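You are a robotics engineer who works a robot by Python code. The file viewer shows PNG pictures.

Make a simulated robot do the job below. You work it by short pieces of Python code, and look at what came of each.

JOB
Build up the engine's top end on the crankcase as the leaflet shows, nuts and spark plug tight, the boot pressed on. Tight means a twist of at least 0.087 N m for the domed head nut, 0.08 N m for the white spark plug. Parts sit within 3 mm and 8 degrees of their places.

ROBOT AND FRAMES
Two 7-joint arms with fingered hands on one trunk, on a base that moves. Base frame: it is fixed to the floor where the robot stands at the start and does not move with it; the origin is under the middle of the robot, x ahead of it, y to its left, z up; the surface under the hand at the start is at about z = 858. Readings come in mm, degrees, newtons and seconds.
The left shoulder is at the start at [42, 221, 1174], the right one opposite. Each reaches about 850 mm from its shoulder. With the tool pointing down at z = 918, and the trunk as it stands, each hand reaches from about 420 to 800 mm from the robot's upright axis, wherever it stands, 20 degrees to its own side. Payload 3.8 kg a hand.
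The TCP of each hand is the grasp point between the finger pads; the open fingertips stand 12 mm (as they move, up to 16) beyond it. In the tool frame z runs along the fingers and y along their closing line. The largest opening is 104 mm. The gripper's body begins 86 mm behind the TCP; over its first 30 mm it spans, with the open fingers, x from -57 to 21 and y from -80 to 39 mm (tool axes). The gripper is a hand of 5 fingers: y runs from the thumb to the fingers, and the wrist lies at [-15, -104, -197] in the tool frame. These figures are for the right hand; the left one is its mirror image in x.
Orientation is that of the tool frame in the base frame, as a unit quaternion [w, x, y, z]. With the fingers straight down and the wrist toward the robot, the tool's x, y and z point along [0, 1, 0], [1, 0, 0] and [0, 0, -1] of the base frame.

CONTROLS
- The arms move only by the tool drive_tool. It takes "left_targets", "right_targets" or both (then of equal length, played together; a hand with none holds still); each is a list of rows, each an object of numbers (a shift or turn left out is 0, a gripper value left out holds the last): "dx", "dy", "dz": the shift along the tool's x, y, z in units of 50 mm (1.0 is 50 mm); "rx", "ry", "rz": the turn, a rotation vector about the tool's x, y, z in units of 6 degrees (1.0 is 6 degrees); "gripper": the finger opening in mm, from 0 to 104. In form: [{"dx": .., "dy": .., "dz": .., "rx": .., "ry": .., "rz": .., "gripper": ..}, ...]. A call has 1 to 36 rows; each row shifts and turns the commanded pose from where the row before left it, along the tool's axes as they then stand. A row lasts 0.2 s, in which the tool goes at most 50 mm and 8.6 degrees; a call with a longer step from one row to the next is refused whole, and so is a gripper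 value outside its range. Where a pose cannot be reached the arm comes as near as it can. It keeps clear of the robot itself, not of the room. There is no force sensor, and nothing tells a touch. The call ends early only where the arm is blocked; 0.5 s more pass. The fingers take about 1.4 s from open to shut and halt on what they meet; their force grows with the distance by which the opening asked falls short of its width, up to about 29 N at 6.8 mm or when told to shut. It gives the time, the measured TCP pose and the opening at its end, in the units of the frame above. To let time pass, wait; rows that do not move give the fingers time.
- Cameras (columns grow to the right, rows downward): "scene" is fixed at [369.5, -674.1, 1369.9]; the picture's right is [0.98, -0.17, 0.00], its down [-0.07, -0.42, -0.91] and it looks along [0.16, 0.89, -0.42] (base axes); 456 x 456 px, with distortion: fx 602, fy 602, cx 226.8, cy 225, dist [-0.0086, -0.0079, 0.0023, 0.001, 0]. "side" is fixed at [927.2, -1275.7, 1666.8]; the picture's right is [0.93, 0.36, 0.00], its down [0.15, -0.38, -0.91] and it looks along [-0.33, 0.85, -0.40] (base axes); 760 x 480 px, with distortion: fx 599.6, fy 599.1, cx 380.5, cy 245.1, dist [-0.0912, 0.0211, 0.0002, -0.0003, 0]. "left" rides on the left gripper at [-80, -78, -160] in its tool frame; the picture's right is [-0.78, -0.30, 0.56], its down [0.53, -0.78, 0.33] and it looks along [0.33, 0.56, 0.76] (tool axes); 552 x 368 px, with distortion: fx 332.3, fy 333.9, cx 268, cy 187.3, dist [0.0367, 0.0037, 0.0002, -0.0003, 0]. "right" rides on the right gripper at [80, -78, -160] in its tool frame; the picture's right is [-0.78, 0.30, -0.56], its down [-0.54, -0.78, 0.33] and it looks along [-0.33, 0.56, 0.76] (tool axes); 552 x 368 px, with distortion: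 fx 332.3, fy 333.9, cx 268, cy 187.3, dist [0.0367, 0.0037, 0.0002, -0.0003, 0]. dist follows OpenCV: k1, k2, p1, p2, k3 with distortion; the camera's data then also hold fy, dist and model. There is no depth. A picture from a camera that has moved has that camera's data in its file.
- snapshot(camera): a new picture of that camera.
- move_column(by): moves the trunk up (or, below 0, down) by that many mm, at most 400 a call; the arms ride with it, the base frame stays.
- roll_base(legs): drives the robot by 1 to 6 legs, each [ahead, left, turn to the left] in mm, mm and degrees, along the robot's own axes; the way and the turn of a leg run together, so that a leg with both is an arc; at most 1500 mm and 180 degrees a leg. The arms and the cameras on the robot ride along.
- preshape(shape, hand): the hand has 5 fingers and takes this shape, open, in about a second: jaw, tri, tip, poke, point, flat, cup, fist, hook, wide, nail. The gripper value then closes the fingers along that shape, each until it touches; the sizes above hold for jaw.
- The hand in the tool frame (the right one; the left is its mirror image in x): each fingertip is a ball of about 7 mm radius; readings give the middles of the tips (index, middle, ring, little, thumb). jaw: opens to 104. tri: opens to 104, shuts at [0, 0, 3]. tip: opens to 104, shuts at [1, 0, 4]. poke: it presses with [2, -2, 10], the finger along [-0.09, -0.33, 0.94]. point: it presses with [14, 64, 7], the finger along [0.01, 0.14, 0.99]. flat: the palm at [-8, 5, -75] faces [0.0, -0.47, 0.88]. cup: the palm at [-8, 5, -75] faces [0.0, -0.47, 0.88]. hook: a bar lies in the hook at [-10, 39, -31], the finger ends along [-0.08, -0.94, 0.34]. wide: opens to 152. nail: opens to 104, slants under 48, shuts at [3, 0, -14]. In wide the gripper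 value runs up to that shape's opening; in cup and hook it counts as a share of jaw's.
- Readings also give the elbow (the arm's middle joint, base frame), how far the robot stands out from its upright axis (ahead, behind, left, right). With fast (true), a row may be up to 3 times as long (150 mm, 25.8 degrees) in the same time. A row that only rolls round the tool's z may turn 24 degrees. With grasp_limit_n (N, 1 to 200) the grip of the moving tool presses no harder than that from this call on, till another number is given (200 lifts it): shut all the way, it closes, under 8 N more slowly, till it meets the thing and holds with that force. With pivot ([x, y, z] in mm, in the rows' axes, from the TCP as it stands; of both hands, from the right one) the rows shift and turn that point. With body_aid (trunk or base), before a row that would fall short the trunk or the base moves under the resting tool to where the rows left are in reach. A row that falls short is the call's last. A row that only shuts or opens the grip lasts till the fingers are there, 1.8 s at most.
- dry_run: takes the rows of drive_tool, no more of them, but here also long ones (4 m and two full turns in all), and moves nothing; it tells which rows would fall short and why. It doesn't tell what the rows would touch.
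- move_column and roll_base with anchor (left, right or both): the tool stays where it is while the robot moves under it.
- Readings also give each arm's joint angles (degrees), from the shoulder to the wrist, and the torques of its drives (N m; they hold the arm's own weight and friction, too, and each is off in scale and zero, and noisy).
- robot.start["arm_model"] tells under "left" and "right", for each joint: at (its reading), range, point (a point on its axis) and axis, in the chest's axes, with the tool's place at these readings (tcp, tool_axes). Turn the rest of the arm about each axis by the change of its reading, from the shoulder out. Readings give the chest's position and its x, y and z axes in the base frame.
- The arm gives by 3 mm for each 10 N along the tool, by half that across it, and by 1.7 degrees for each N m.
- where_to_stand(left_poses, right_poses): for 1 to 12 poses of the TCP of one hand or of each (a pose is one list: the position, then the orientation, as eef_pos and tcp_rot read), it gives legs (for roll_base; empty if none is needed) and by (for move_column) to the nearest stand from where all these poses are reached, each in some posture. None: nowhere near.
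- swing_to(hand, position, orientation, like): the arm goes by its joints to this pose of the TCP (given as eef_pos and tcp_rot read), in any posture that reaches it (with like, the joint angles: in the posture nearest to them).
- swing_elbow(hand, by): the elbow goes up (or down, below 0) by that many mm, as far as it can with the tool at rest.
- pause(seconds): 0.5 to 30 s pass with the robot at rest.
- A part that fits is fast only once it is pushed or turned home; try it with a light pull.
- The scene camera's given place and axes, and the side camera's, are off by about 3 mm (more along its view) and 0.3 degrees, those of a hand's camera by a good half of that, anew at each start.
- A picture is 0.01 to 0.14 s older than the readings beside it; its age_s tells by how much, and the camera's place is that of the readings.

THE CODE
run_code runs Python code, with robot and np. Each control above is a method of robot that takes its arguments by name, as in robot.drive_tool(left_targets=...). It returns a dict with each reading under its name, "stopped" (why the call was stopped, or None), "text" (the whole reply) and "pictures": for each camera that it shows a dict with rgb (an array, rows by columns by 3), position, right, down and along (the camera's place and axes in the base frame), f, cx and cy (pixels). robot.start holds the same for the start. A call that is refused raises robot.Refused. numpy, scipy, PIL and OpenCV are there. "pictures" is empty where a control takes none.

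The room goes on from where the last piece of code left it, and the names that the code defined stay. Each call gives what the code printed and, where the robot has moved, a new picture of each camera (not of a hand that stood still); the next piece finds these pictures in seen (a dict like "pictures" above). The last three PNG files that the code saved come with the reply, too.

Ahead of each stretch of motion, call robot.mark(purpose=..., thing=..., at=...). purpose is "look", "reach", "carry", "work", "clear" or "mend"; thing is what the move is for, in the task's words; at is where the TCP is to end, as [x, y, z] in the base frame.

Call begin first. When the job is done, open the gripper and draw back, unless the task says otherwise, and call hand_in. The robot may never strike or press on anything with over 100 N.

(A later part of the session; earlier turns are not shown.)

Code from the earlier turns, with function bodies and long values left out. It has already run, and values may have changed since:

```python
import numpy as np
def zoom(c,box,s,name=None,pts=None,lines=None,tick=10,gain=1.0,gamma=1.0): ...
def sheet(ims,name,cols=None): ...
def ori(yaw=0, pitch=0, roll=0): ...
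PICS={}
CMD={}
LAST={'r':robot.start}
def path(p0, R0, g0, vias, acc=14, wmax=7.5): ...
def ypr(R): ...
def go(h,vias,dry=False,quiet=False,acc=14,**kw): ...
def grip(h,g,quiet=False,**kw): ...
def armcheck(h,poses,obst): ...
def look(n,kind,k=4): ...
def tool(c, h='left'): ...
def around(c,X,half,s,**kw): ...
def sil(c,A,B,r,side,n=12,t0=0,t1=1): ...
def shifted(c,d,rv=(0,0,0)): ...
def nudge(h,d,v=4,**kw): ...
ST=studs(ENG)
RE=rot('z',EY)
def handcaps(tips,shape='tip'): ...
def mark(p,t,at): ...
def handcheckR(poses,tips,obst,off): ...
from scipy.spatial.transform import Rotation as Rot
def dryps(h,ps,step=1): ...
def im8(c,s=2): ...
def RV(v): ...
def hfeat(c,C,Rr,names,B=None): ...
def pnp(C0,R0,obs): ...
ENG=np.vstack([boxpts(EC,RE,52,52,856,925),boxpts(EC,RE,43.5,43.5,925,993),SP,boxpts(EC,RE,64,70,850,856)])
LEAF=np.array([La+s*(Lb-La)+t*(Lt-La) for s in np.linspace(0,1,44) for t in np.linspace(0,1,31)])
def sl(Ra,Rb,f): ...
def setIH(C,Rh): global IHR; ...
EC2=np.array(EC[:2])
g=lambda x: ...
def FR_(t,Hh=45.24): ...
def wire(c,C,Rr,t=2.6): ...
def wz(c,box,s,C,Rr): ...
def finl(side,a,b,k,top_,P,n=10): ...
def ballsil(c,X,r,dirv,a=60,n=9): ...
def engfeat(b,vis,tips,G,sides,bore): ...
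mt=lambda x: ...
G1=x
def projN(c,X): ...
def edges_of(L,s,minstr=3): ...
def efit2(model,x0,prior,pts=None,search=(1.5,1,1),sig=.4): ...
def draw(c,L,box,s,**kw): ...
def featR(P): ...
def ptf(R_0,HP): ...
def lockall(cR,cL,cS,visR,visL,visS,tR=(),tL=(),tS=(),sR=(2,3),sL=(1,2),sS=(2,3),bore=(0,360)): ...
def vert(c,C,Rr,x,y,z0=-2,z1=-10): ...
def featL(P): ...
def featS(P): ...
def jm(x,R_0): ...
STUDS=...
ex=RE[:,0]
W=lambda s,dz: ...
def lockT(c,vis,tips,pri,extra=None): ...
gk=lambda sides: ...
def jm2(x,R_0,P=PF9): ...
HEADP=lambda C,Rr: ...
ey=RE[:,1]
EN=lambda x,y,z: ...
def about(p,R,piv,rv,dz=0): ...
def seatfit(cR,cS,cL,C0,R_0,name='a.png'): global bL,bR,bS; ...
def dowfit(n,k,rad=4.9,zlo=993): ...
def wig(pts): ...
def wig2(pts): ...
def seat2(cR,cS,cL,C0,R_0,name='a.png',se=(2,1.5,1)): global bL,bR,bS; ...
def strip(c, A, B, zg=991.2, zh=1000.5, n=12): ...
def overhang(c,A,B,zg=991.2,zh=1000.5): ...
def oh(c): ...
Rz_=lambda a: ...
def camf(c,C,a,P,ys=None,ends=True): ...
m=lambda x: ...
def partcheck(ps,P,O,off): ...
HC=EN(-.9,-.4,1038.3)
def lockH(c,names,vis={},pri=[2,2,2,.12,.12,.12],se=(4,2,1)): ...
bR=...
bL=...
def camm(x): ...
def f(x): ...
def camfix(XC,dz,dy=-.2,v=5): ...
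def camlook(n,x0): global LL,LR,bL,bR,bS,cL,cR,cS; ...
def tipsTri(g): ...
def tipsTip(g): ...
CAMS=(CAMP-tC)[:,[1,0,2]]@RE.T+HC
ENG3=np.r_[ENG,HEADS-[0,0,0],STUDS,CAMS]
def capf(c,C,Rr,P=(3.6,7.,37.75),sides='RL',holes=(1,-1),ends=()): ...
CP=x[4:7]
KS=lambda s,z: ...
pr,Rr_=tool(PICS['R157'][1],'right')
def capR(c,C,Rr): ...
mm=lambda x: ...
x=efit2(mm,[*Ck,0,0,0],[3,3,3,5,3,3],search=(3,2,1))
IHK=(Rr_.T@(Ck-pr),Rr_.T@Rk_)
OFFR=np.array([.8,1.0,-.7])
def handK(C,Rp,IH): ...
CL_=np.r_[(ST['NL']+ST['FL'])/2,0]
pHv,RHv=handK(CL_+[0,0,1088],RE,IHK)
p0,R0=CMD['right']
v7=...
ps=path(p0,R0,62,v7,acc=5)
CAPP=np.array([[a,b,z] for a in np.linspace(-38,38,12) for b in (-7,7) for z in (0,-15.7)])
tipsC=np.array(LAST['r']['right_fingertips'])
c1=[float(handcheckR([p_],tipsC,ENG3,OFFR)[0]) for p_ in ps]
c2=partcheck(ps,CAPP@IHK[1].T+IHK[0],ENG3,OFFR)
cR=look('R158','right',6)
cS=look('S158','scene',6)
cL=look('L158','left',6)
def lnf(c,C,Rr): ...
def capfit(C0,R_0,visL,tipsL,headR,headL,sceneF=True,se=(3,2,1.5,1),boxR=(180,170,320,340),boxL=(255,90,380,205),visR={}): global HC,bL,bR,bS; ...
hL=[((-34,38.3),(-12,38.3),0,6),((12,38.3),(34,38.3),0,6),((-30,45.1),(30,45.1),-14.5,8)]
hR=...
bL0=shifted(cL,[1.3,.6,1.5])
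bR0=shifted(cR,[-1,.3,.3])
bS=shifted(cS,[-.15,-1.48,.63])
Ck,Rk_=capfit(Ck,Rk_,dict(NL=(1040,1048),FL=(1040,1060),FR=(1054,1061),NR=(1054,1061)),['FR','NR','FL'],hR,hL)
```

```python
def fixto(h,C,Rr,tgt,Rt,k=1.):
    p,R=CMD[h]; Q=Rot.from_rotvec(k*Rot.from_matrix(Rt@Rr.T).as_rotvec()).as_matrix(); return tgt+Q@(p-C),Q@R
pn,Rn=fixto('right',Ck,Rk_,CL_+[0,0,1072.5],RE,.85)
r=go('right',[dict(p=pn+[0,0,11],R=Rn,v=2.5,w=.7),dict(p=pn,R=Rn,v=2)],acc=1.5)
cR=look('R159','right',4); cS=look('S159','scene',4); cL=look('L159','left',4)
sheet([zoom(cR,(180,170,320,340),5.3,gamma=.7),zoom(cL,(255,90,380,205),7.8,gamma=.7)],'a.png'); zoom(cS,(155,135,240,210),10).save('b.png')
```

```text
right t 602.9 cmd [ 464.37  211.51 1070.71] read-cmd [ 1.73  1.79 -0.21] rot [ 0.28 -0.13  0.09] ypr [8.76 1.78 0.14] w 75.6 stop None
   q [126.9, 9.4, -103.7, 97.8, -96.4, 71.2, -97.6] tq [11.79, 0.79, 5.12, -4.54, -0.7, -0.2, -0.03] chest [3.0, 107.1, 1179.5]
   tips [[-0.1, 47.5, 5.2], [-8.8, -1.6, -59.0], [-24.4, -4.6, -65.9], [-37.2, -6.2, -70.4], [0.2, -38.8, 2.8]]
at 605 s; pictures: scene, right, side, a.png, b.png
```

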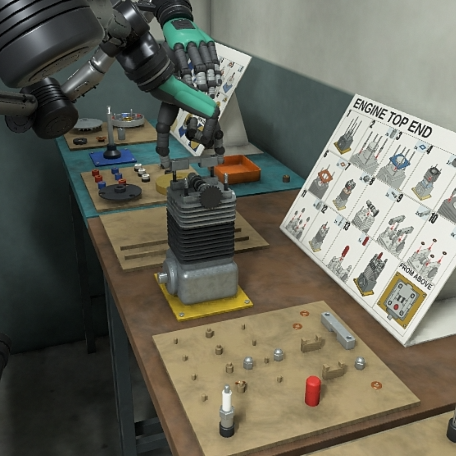

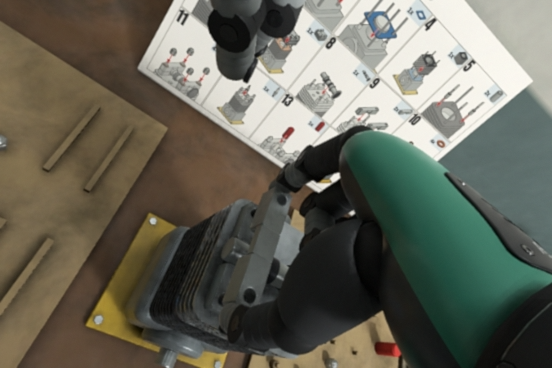

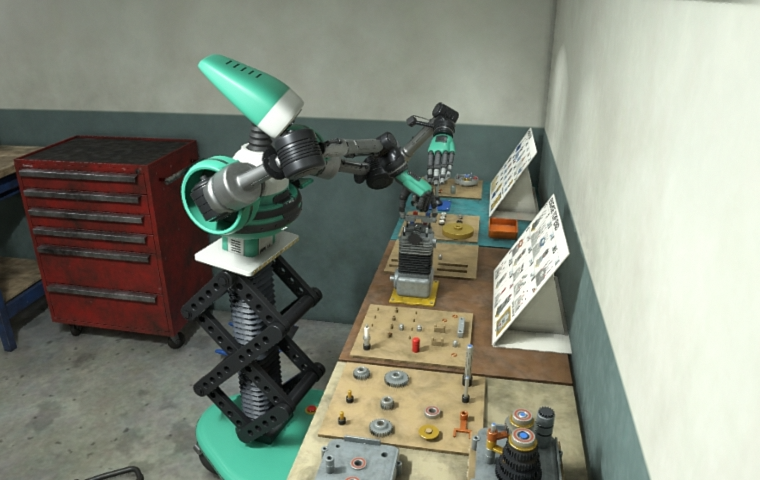

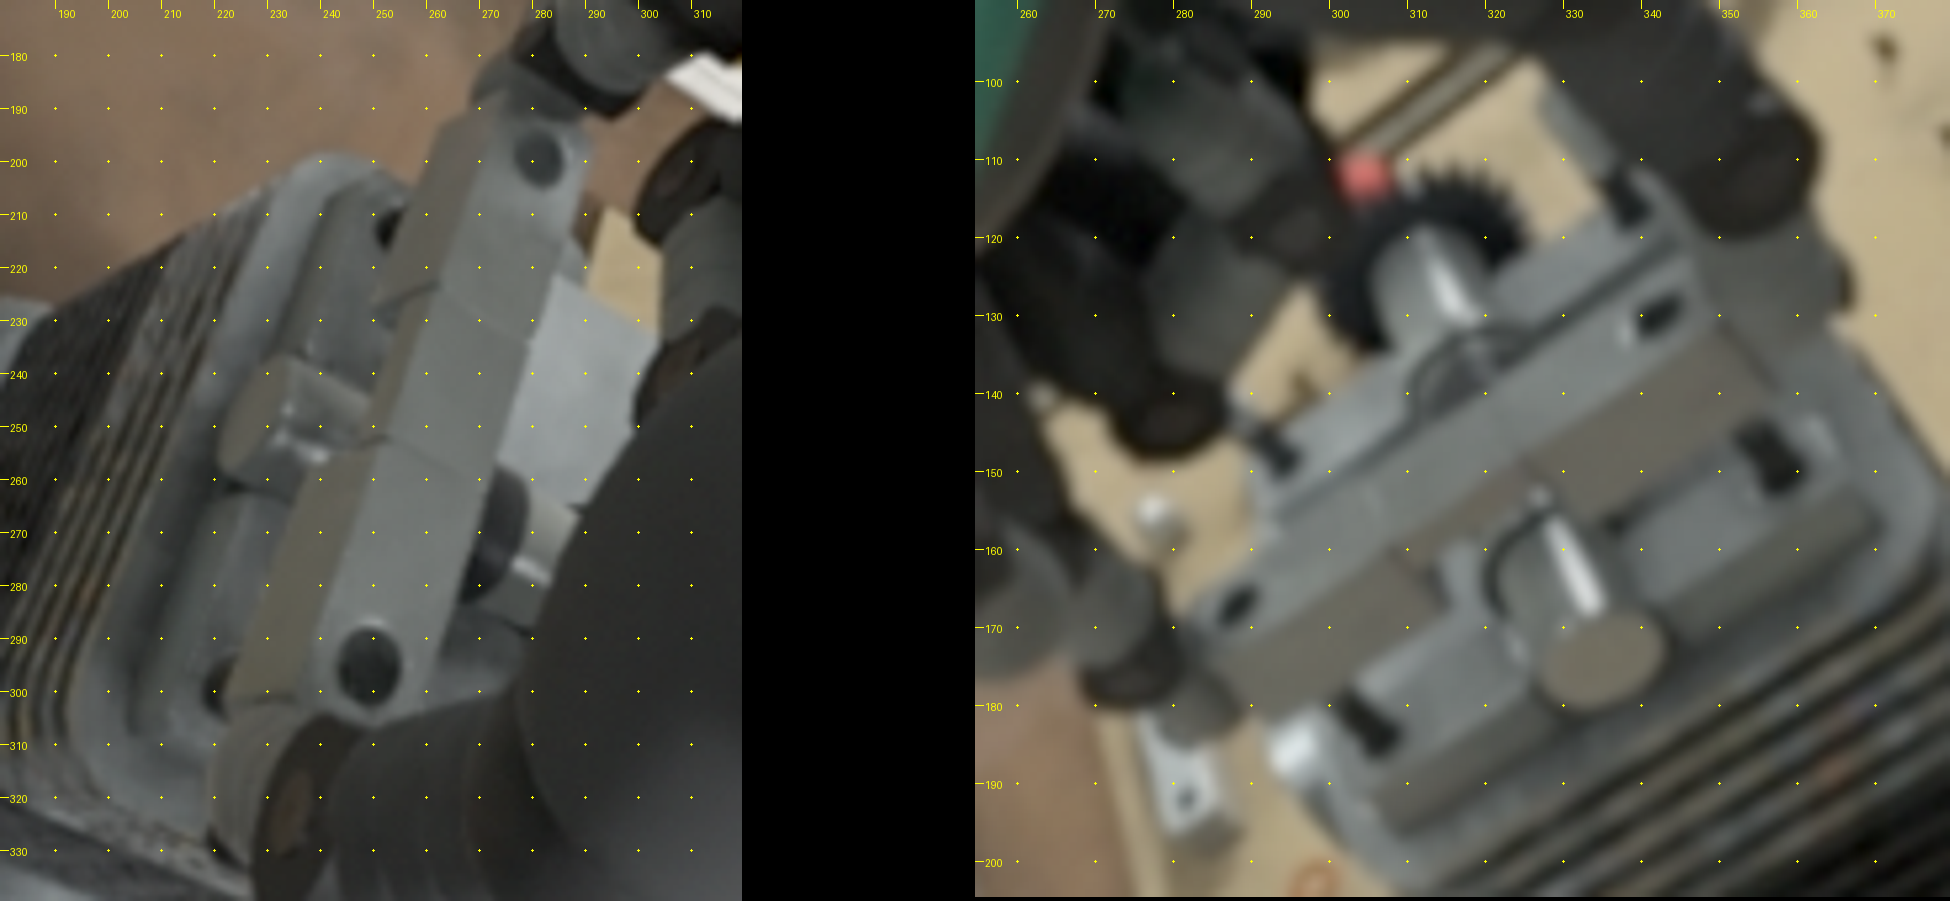

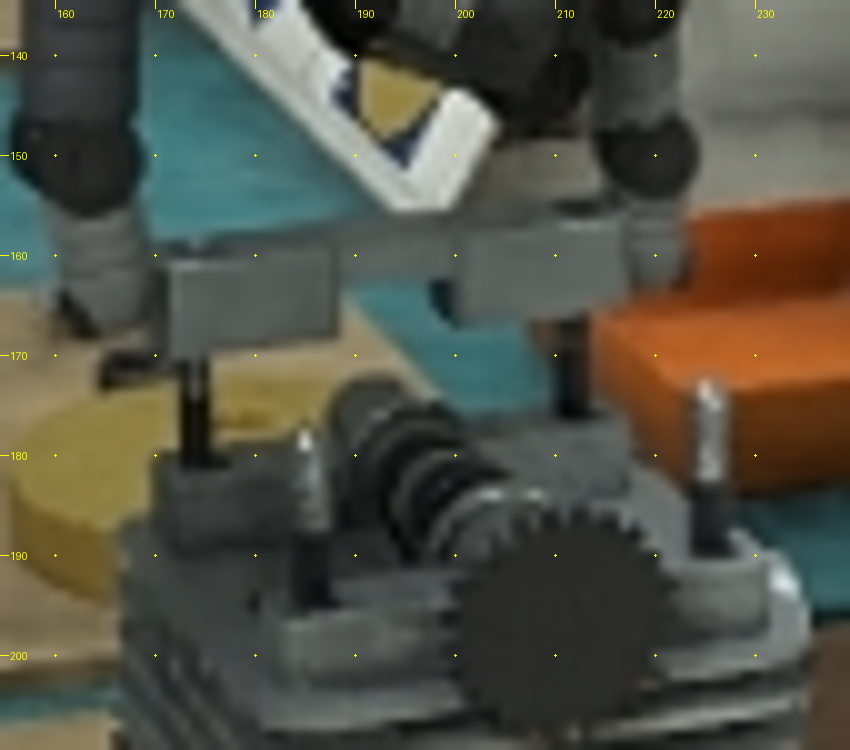

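```python
r=nudge('right',[-.3,0,-20.3],v=3,acc=2)
cR=look('R160','right',4); cS=look('S160','scene',4); cL=look('L160','left',4)
sheet([zoom(cR,(180,170,320,340),5.3,gamma=.7),zoom(cL,(265,100,390,215),7.8,gamma=.7)],'a.png'); zoom(cS,(155,135,240,210),10).save('b.png')
```

```text
right t 608.6 cmd [ 464.07  211.51 1050.41] read-cmd [ 0.13  1.69 -0.71] rot [ 0.28 -0.13  0.09] ypr [8.76 1.78 0.14] w 75.9 stop None
   q [126.1, 8.8, -106.0, 98.7, -97.9, 69.0, -95.6] tq [11.75, 0.8, 5.07, -4.5, -0.45, -0.13, -0.14] chest [3.2, 106.5, 1180.3]
   tips [[-0.1, 47.5, 5.2], [-8.8, -1.6, -59.0], [-24.4, -4.6, -65.9], [-37.2, -6.2, -70.4], [0.2, -38.8, 2.8]]
at 610 s; pictures: scene, right, side, a.png, b.png
```

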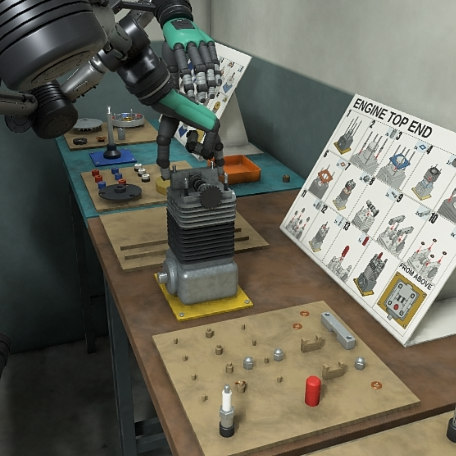

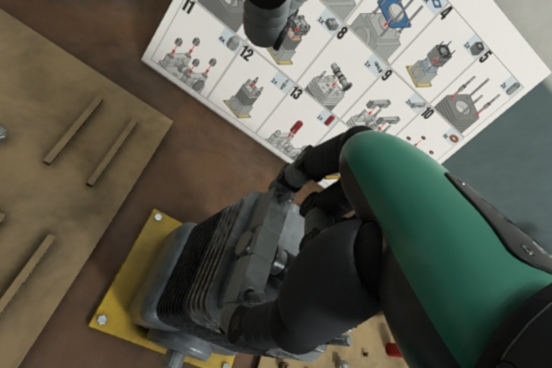

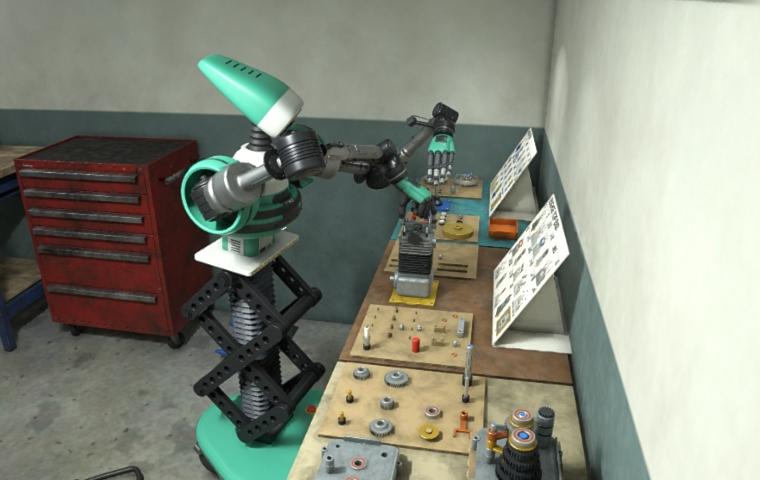

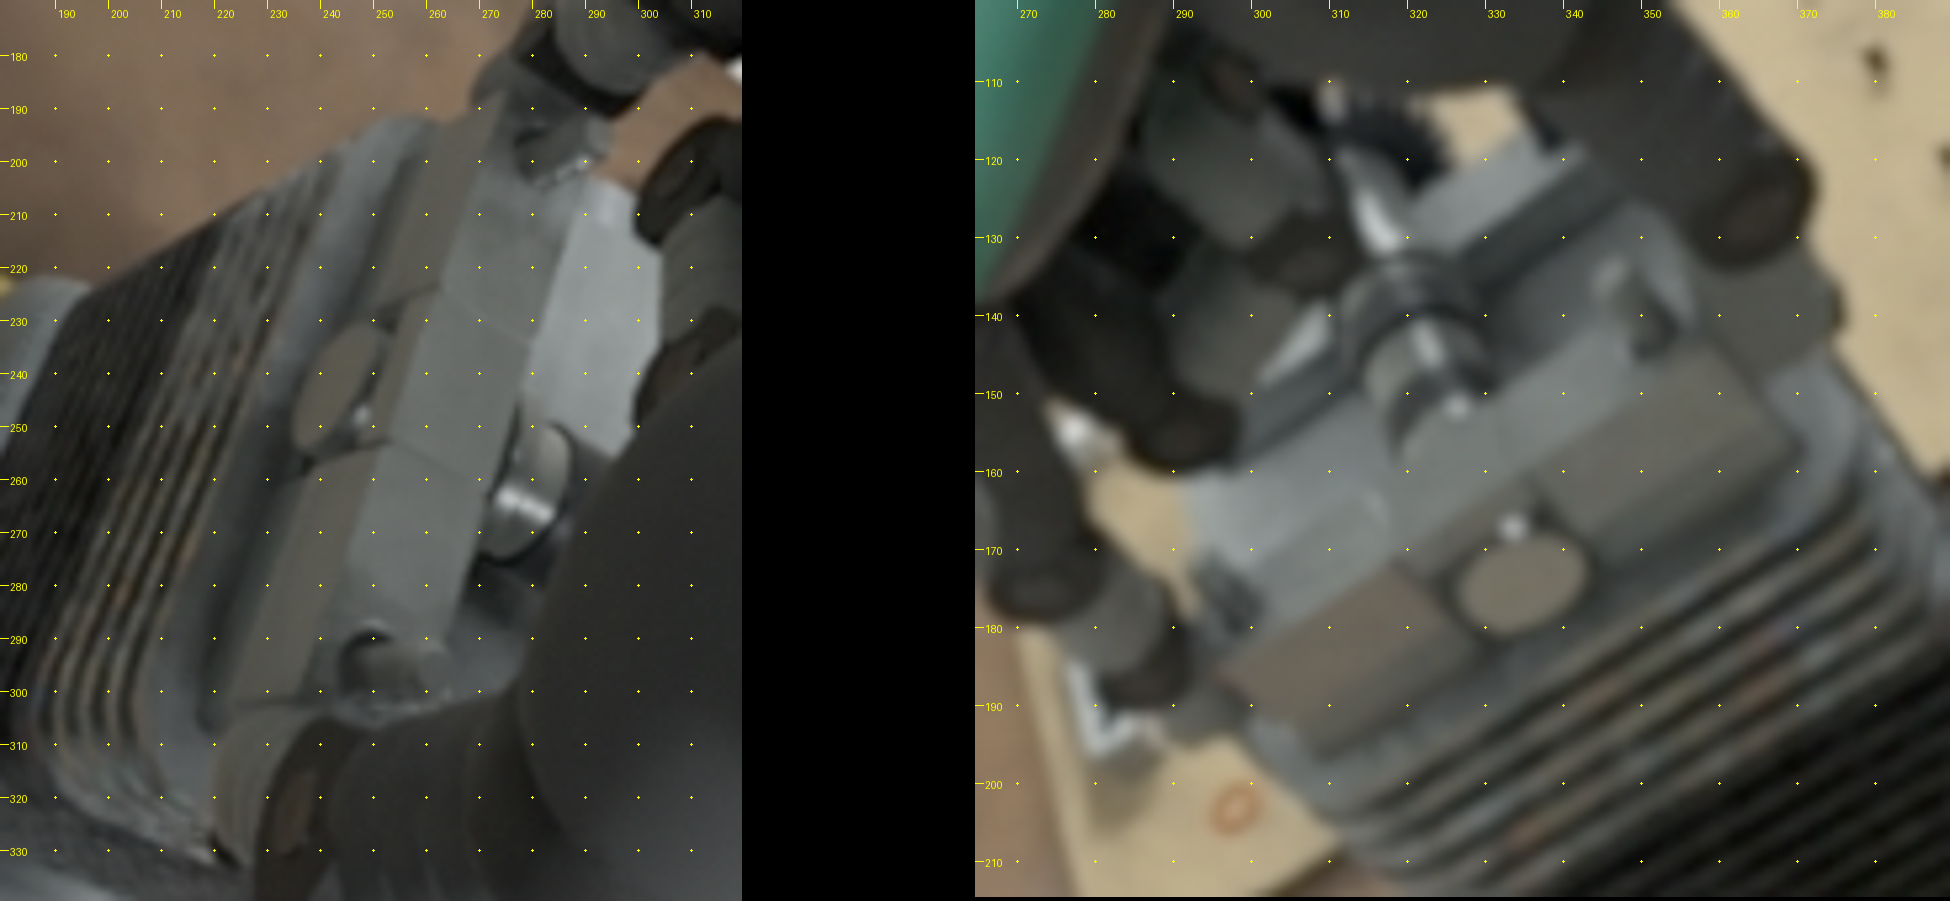

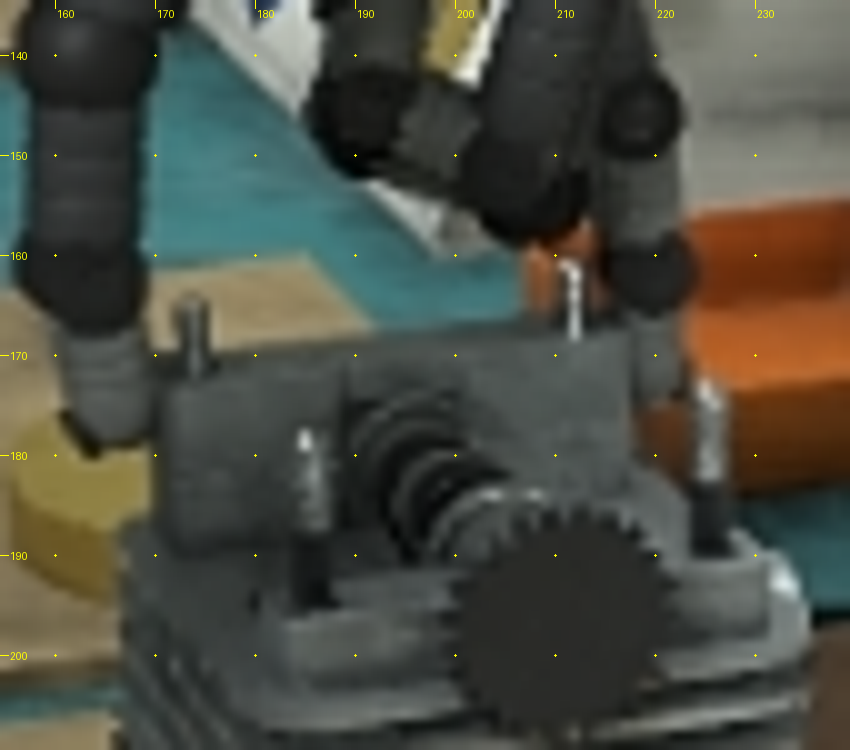

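```python
p0,R0=CMD['right']
CAP2=np.array([650.6,15.15,873.7]); Y2=np.degrees(np.arctan2(-15.2-45.5,656.4-644.8)); print(Y2)
CAPS=np.r_[CAPP@RE.T+CL_+[0,0,1053.6]]; ENG4=np.r_[ENG3,CAPS]
for lean in (5,9,13):
    Rk=ori(Y2,0)@RV([0,lean,0]); pK2=np.array([*CAP2[:2],868.])-Rk@[0,0,4.3]-OFFR
    v8=[dict(p=p0+[1,0,8],R=R0,g=93,v=4),dict(p=p0+[6,-6,52],R=R0,g=93,v=18),dict(p=[570,110,1085],R=sl(R0,Rk,.4),g=93,v=28),dict(p=pK2+[-5,4,110],R=sl(R0,Rk,.92),g=94,v=28),dict(p=pK2+[0,0,42],R=Rk,g=94,v=16),dict(p=pK2,R=Rk,g=94,v=16)]
    ps=path(p0,R0,76,v8,acc=8); print(lean,len(ps),[float(handcheckR([p_],tipsTip(p_[2]),np.r_[ENG,STUDS,CAMS,LEAF],OFFR)[0]) for p_ in ps]); armcheck('right',ps,np.r_[ENG4,LEAF])
    print(dryps('right',ps)[:200])
```

```text
-79.18100633499
5 25 [3.9, 6.3, 10.3, 16.2, 27.0, 30.0, 32.4, 30.2, 23.0, 14.4, 19.5, 34.9, 52.7, 65.7, 80.1, 99.3, 106.7, 105.7, 103.8, 102.5, 98.4, 90.5, 82.8, 78.0, 76.5]
{'fore': 35, 'wrist': 49, 'cam': 83, 'upper': 190} q [  97.   -7. -125.   34.  -95.   86.  -56.] e 0.1
every row is in reach
right fingertips at the last pose, as now bent (base frame): [[660.0, -29.0, 866.0], [636.0, 16.0, 929.0], [620.0, 15.0, 935.0], [607.0, 15.0, 938.0], [643.0, 56.0, 868.0]]
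9 25 [3.9, 6.3, 10.3, 16.3, 27.0, 29.9, 32.2, 29.9, 22.4, 13.7, 19.3, 35.0, 52.7, 65.3, 79.9, 99.1, 101.6, 100.5, 98.6, 97.3, 97.1, 90.7, 82.9, 78.2, 76.6]
{'fore': 33, 'wrist': 38, 'cam': 95, 'upper': 209} q [  99.   -3. -125.   44.  -97.   84.  -48.] e 0.1
every row is in reach
right fingertips at the last pose, as now bent (base frame): [[660.0, -29.0, 866.0], [632.0, 16.0, 928.0], [615.0, 14.0, 933.0], [602.0, 14.0, 935.0], [643.0, 56.0, 869.0]]
13 25 [3.9, 6.3, 10.3, 16.3, 27.0, 29.7, 32.0, 29.5, 21.7, 13.1, 19.2, 35.1, 52.8, 65.0, 79.7, 96.5, 96.8, 95.8, 94.0, 92.7, 92.9, 90.8, 83.0, 78.3, 76.7]
{'fore': 25, 'wrist': 28, 'cam': 108, 'upper': 224} q [ 101.   -1. -125.   51. -100.   82.  -41.] e 0.1
every row is in reach
right fingertips at the last pose, as now bent (base frame): [[660.0, -29.0, 866.0], [628.0, 15.0, 927.0], [611.0, 13.0, 930.0], [598.0, 13.0, 931.0], [643.0, 55.0, 868.0]]
at 614 s; pictures: scene, side
```

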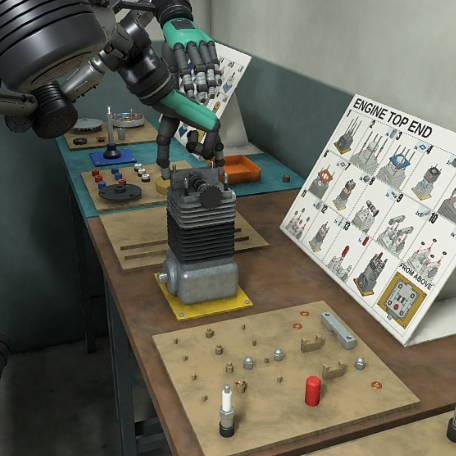

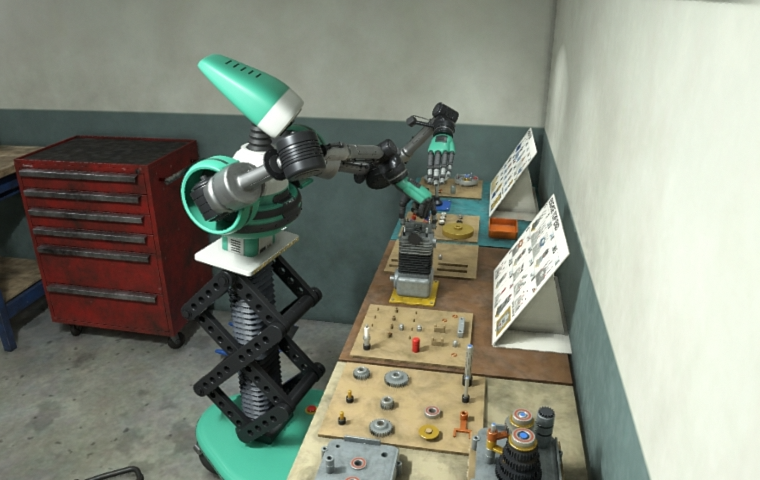

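```python
def handpts(h,tips=None):
    p,R=CMD[h]; t=np.array(LAST['r'][h+'_fingertips'] if tips is None else tips,float); sg=np.array([-1,1,1]) if h=='right' else np.ones(3)
    P=np.concatenate([np.linspace(a,b,8) for a,b,r_ in handcaps(t*sg)]+[np.linspace([0,-55,-122],[15,-104,-197],8),np.linspace([0,-70,-150],[-80,-78,-160],8)])*sg
    return P@R.T+p
LH=handpts('left')
Rk=ori(Y2-.2,0)@RV([0,7,0]); pK2=np.array([*CAP2[:2],868.])-Rk@[0,0,4.3]-OFFR
v8=[dict(p=p0+[2,0,5],R=R0,g=92,v=2.5),dict(p=p0+[4,-8,50],R=R0,g=93,v=18),dict(p=[500,140,1112],R=sl(R0,Rk,.08),g=93,v=28),dict(p=[590,70,1075],R=sl(R0,Rk,.5),g=93,v=28),dict(p=pK2+[-5,2,110],R=sl(R0,Rk,.93),g=94,v=28),dict(p=pK2+[0,0,42],R=Rk,g=94,v=16)]
ps=path(p0,R0,76,v8,acc=8); print(len(ps),[float(handcheckR([p_],tipsTip(p_[2]),np.r_[ENG,STUDS,CAMS,LEAF],OFFR)[0]) for p_ in ps]); armcheck('right',ps,np.r_[ENG4,LEAF]); armcheck('right',ps,LH)
t_=dryps('right',ps); assert 'every row' in t_
mark('clear','camshaft cap',p0+[4,-8,50])
r=grip('right',90)
mark('reach','camshaft cap',pK2)
r=go('right',v8,acc=8)
cR=look('R161','right',6); cS=look('S161','scene',6); cL=look('L161','left',6)
im8(cR,3).save('a.png'); around(cL,[*EC2,1040],60,8,gamma=.8).save('b.png')
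```

```text
24 [2.5, 3.8, 7.2, 12.4, 23.2, 34.8, 41.6, 36.4, 34.4, 30.5, 25.9, 31.5, 43.9, 55.9, 69.6, 80.5, 92.5, 107.3, 105.9, 103.5, 101.1, 99.8, 97.6, 93.7]
{'fore': 54, 'wrist': 60, 'cam': 111, 'upper': 218} q [ 103.   -3. -123.   44.  -95.   88.  -52.] e 0.1
{'fore': 121, 'wrist': 79, 'cam': 60, 'upper': 332} q [ 103.   -3. -123.   44.  -95.   88.  -52.] e 0.1
right t 617.7 cmd [ 464.07  211.51 1050.41] read-cmd [ 0.43  1.69 -1.21] rot [0.41 0.36 0.08] ypr [8.77 2.25 0.34] w 92.1 stop None
   q [125.9, 8.9, -105.9, 98.4, -97.5, 69.0, -96.0] tq [12.39, 1.6, 5.3, -4.02, -0.59, -0.06, -0.07] chest [3.4, 106.7, 1180.3]
   tips [[0.0, 52.0, 3.9], [-8.8, -3.2, -47.1], [-24.8, -6.9, -55.9], [-37.0, -7.6, -64.7], [0.4, -52.9, 2.7]]
right t 623.2 cmd [649.28  14.05 914.97] read-cmd [ 0.82  2.05 -0.87] rot [ 0.13  0.33 -0.03] ypr [-79.41   0.19   6.7 ] w 95.1 stop None
   q [100.5, -2.2, -116.3, 42.8, -101.7, 90.8, -53.1] tq [16.82, -1.55, 2.01, -3.59, -0.57, 0.25, -0.14] chest [4.1, 106.0, 1177.7]
   tips [[0.8, 51.4, 5.7], [-8.8, -3.2, -47.1], [-24.9, -7.4, -54.5], [-36.5, -7.6, -61.4], [0.2, -54.8, 3.4]]
at 626 s; pictures: scene, right, side, a.png, b.png
```

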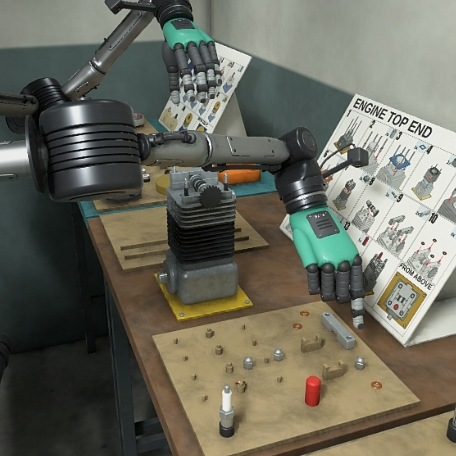

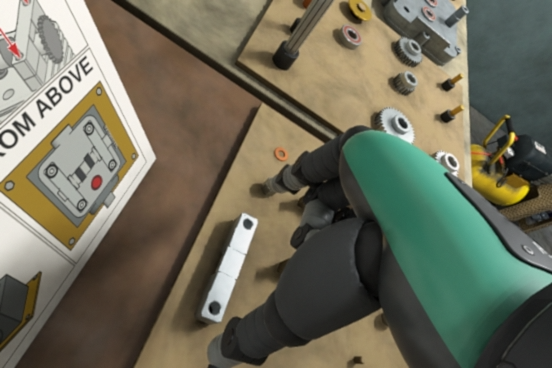

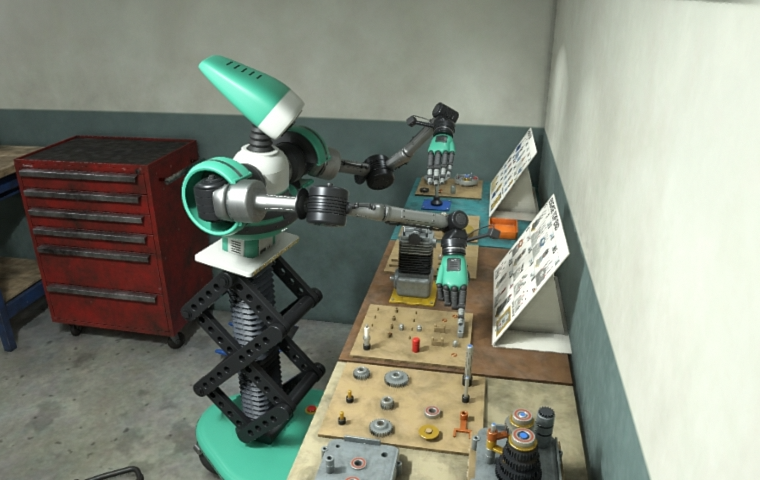

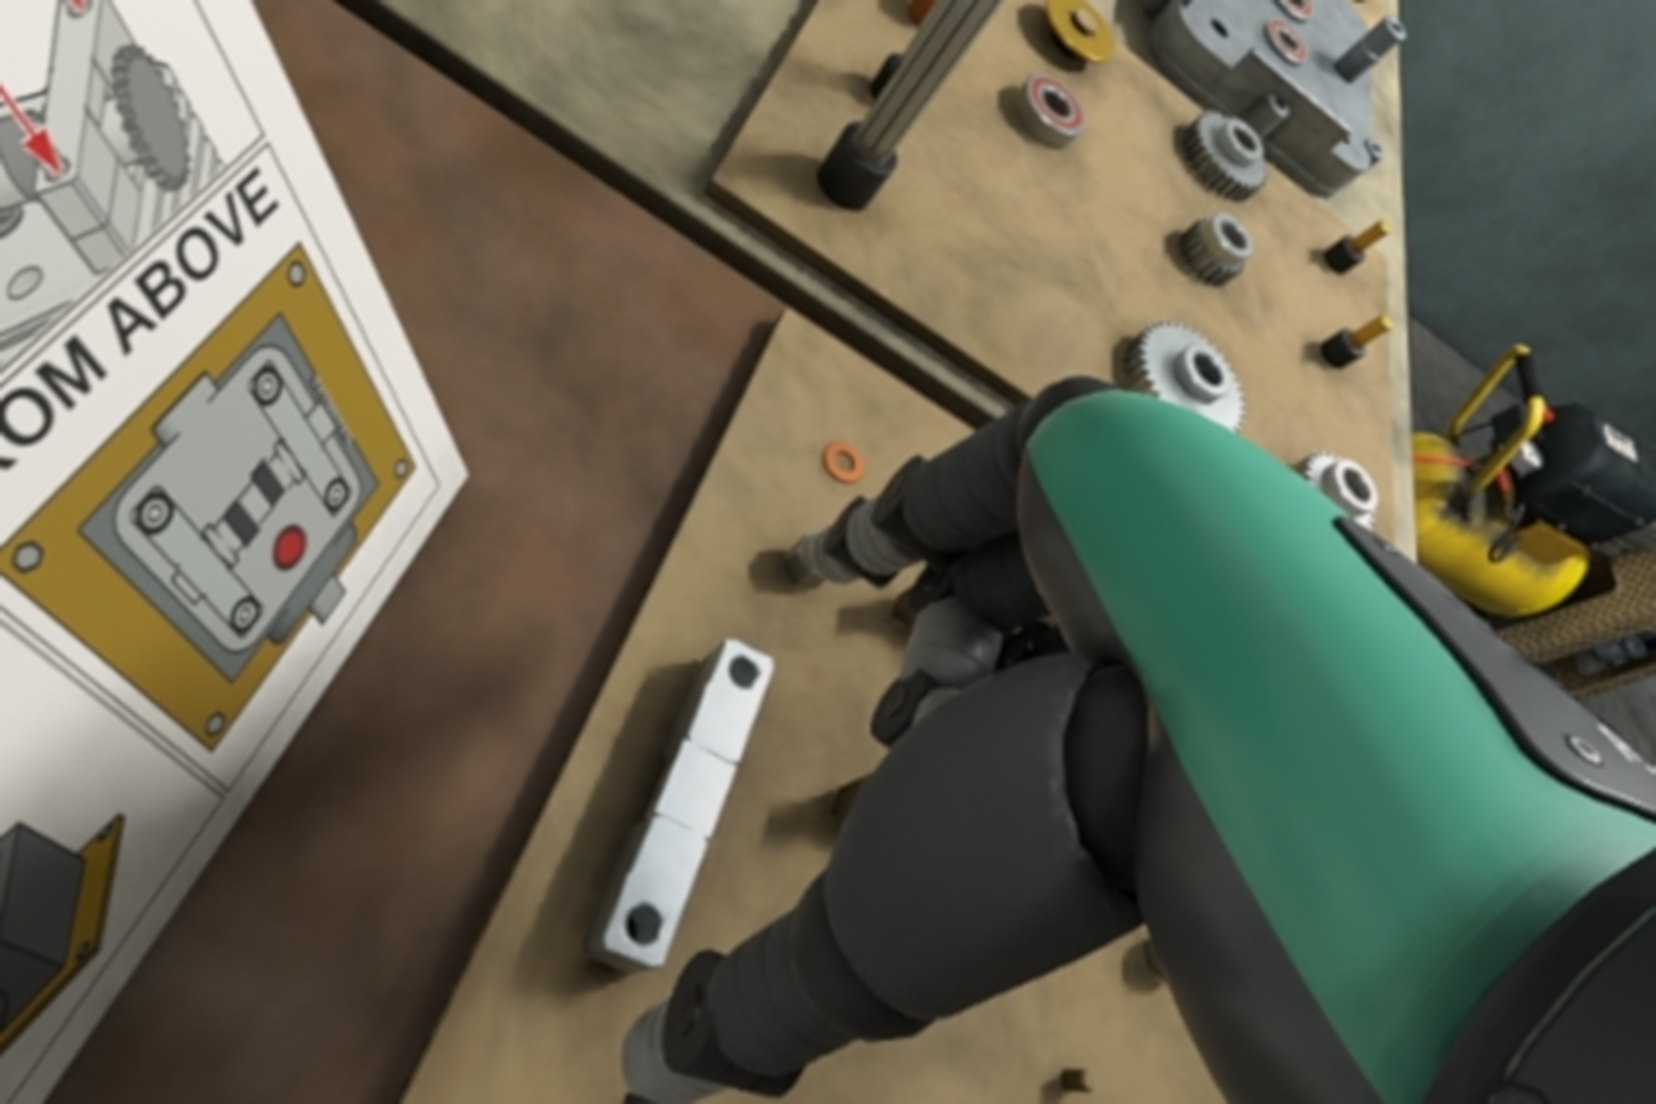

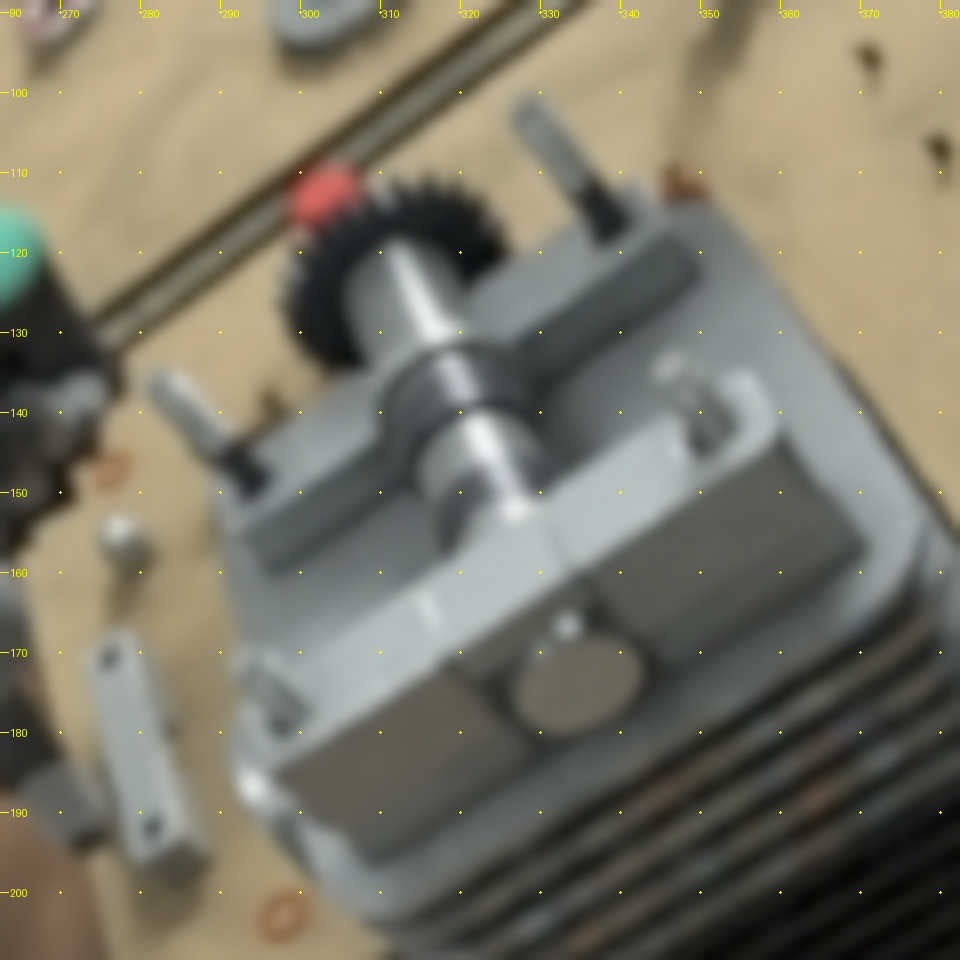

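```python
pr,Rr_=tool(PICS['R161'][1],'right')
Ck,Rk_=pnp(CAP2,RV([0,0,Y2]),[(cR,(31.06,0,0),(247.7,223.7)),(cR,(-31.06,0,0),(215,307.7))])
mm=lambda x:capf(cR,x[:3],RV([0,0,x[3]]),CP,ends=(1,-1))
x=efit2(mm,[*CAP2,Y2],[3,3,3,2],search=(4,2,1)); XK=x
draw(cR,mm(x),(185,200,275,335),7,gamma=.75).save('a.png')
print('cap - tool',x[:3]-pr,'in cmd frame',CMD['right'][0]+x[:3]-pr, ypr(Rr_))
```

```text
pnp res [-0. -0. -0.  0.]
fit [649.81  13.93 873.87 -79.36] sd [0.15 0.24 0.59 0.17]
 line res [-0.21, -0.33, 0.16, 0.06, -0.07, -0.09, 0.01, 0.03]
cap - tool [  1.43  -0.22 -42.09] in cmd frame [650.71  13.84 872.88] [-79.34  -0.04   6.65]
at 626 s; pictures: a.png
```

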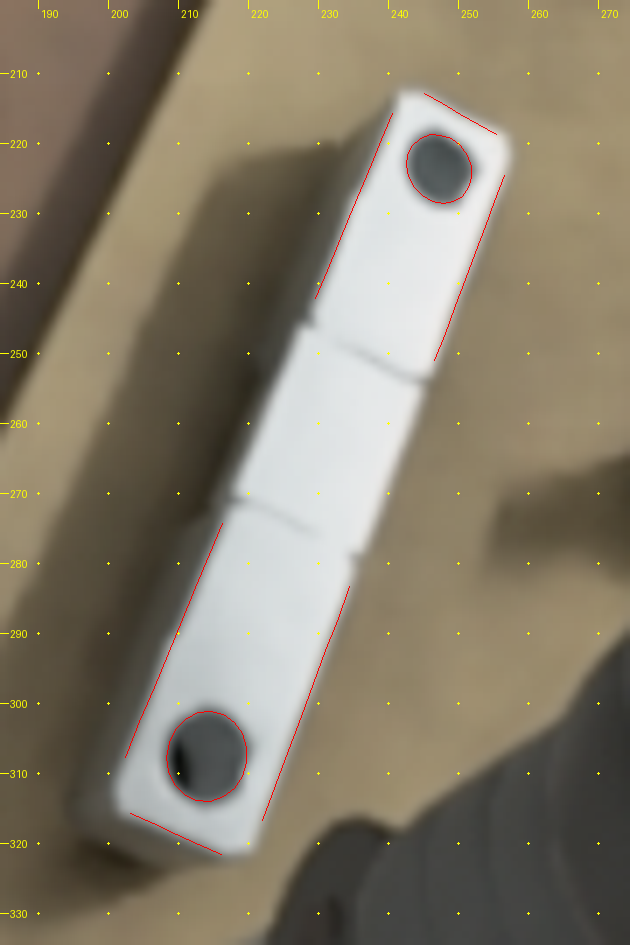

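```python
Cc_=CMD['right'][0]+XK[:3]-pr
pK2=Cc_+[0,0,-5.6]-Rk@[.3,-.7,4.3]; print(pK2)
r=go('right',[dict(p=pK2+[0,0,12],R=Rk,g=91,v=12),dict(p=pK2,R=Rk,g=90,v=5)],acc=6,grasp_limit_n=8)
r=grip('right',62)
mark('carry','camshaft cap',pK2+[0,0,22])
r=go('right',[dict(p=pK2+[0,0,22],R=Rk,v=5)],acc=3)
cR=look('R162','right',4); cS=look('S162','scene',4)
pr,Rr_=tool(PICS['R162'][1],'right')
Ck=XK[:3]+[0,0,22]; Ck=pr+Rr_@(Rk.T@(Cc_-pK2)); Rk_=RV([0,0,XK[3]])
mm=lambda x:capR(cR,x[:3],RV(x[3:6])@Rk_)
x=efit2(mm,[*Ck,0,0,0],[3,3,3,5,3,3],search=(5,3,2,1)); Ck=x[:3]; Rk_=RV(x[3:6])@Rk_
IHK=(Rr_.T@(Ck-pr),Rr_.T@Rk_); print(IHK, np.degrees(Rot.from_matrix(Rk_).as_rotvec()))
sheet([draw(cR,mm(x),(200,170,320,340),5,gamma=.7),around(cS,[650,15,890],42,10,gamma=.8)],'a.png')
```

```text
[650.04  13.   871.51]
right t 629.6 cmd [650.04  13.   871.51] read-cmd [ 0.76  3.2  -3.11] rot [ 0.13  0.33 -0.03] ypr [-79.41   0.19   6.7 ] w 92.0 stop None
   q [89.9, -3.3, -104.0, 36.5, -117.6, 91.1, -55.0] tq [16.42, -2.36, 1.83, -1.85, -0.54, 0.24, -0.06] chest [2.5, 107.0, 1179.9]
   tips [[0.0, 51.9, 3.7], [-8.8, -3.2, -47.1], [-24.9, -7.4, -54.5], [-36.5, -7.6, -61.4], [0.5, -52.8, 3.1]]
right t 630.5 cmd [650.04  13.   871.51] read-cmd [ 0.26  4.4  -1.91] rot [ 0.13  0.33 -0.03] ypr [-79.41   0.19   6.7 ] w 72.8 stop None
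   q [89.9, -3.4, -104.0, 36.4, -117.5, 91.1, -55.1] tq [16.19, -1.17, 1.77, -2.07, -0.56, 0.42, -0.14] chest [2.4, 107.1, 1179.8]
   tips [[0.5, 43.0, 3.7], [-8.0, -4.0, -48.7], [-25.1, -7.2, -56.9], [-36.5, -7.6, -61.4], [0.0, -44.9, 3.3]]
right t 632.4 cmd [650.04  13.   893.51] read-cmd [ 0.86  3.5  -1.91] rot [ 0.13  0.33 -0.03] ypr [-79.41   0.19   6.7 ] w 73.0 stop None
   q [90.4, -1.6, -98.0, 39.4, -122.3, 95.0, -56.0] tq [17.22, -2.19, 2.33, -1.46, -0.55, 0.23, -0.11] chest [3.2, 106.9, 1179.3]
   tips [[-0.1, 42.2, 4.2], [-9.5, -3.2, -58.2], [-25.1, -4.1, -66.4], [-37.2, -5.5, -69.8], [0.0, -44.3, 2.9]]
fit [651.61  15.07 893.7   -0.62  -0.28   0.22] sd [0.34 0.55 1.18 1.01 0.64 0.38]
 line res [-0.28, -0.31, -0.09, 0.26, 0.1, -0.41, -0.01, -0.02]
(array([-0.  , -0.75, -2.72]), array([[ 0.  ,  0.99,  0.11],
       [ 1.  , -0.  , -0.01],
       [-0.01,  0.12, -0.99]])) [ -0.33  -0.66 -79.14]
at 634 s; pictures: scene, right, side, a.png
```

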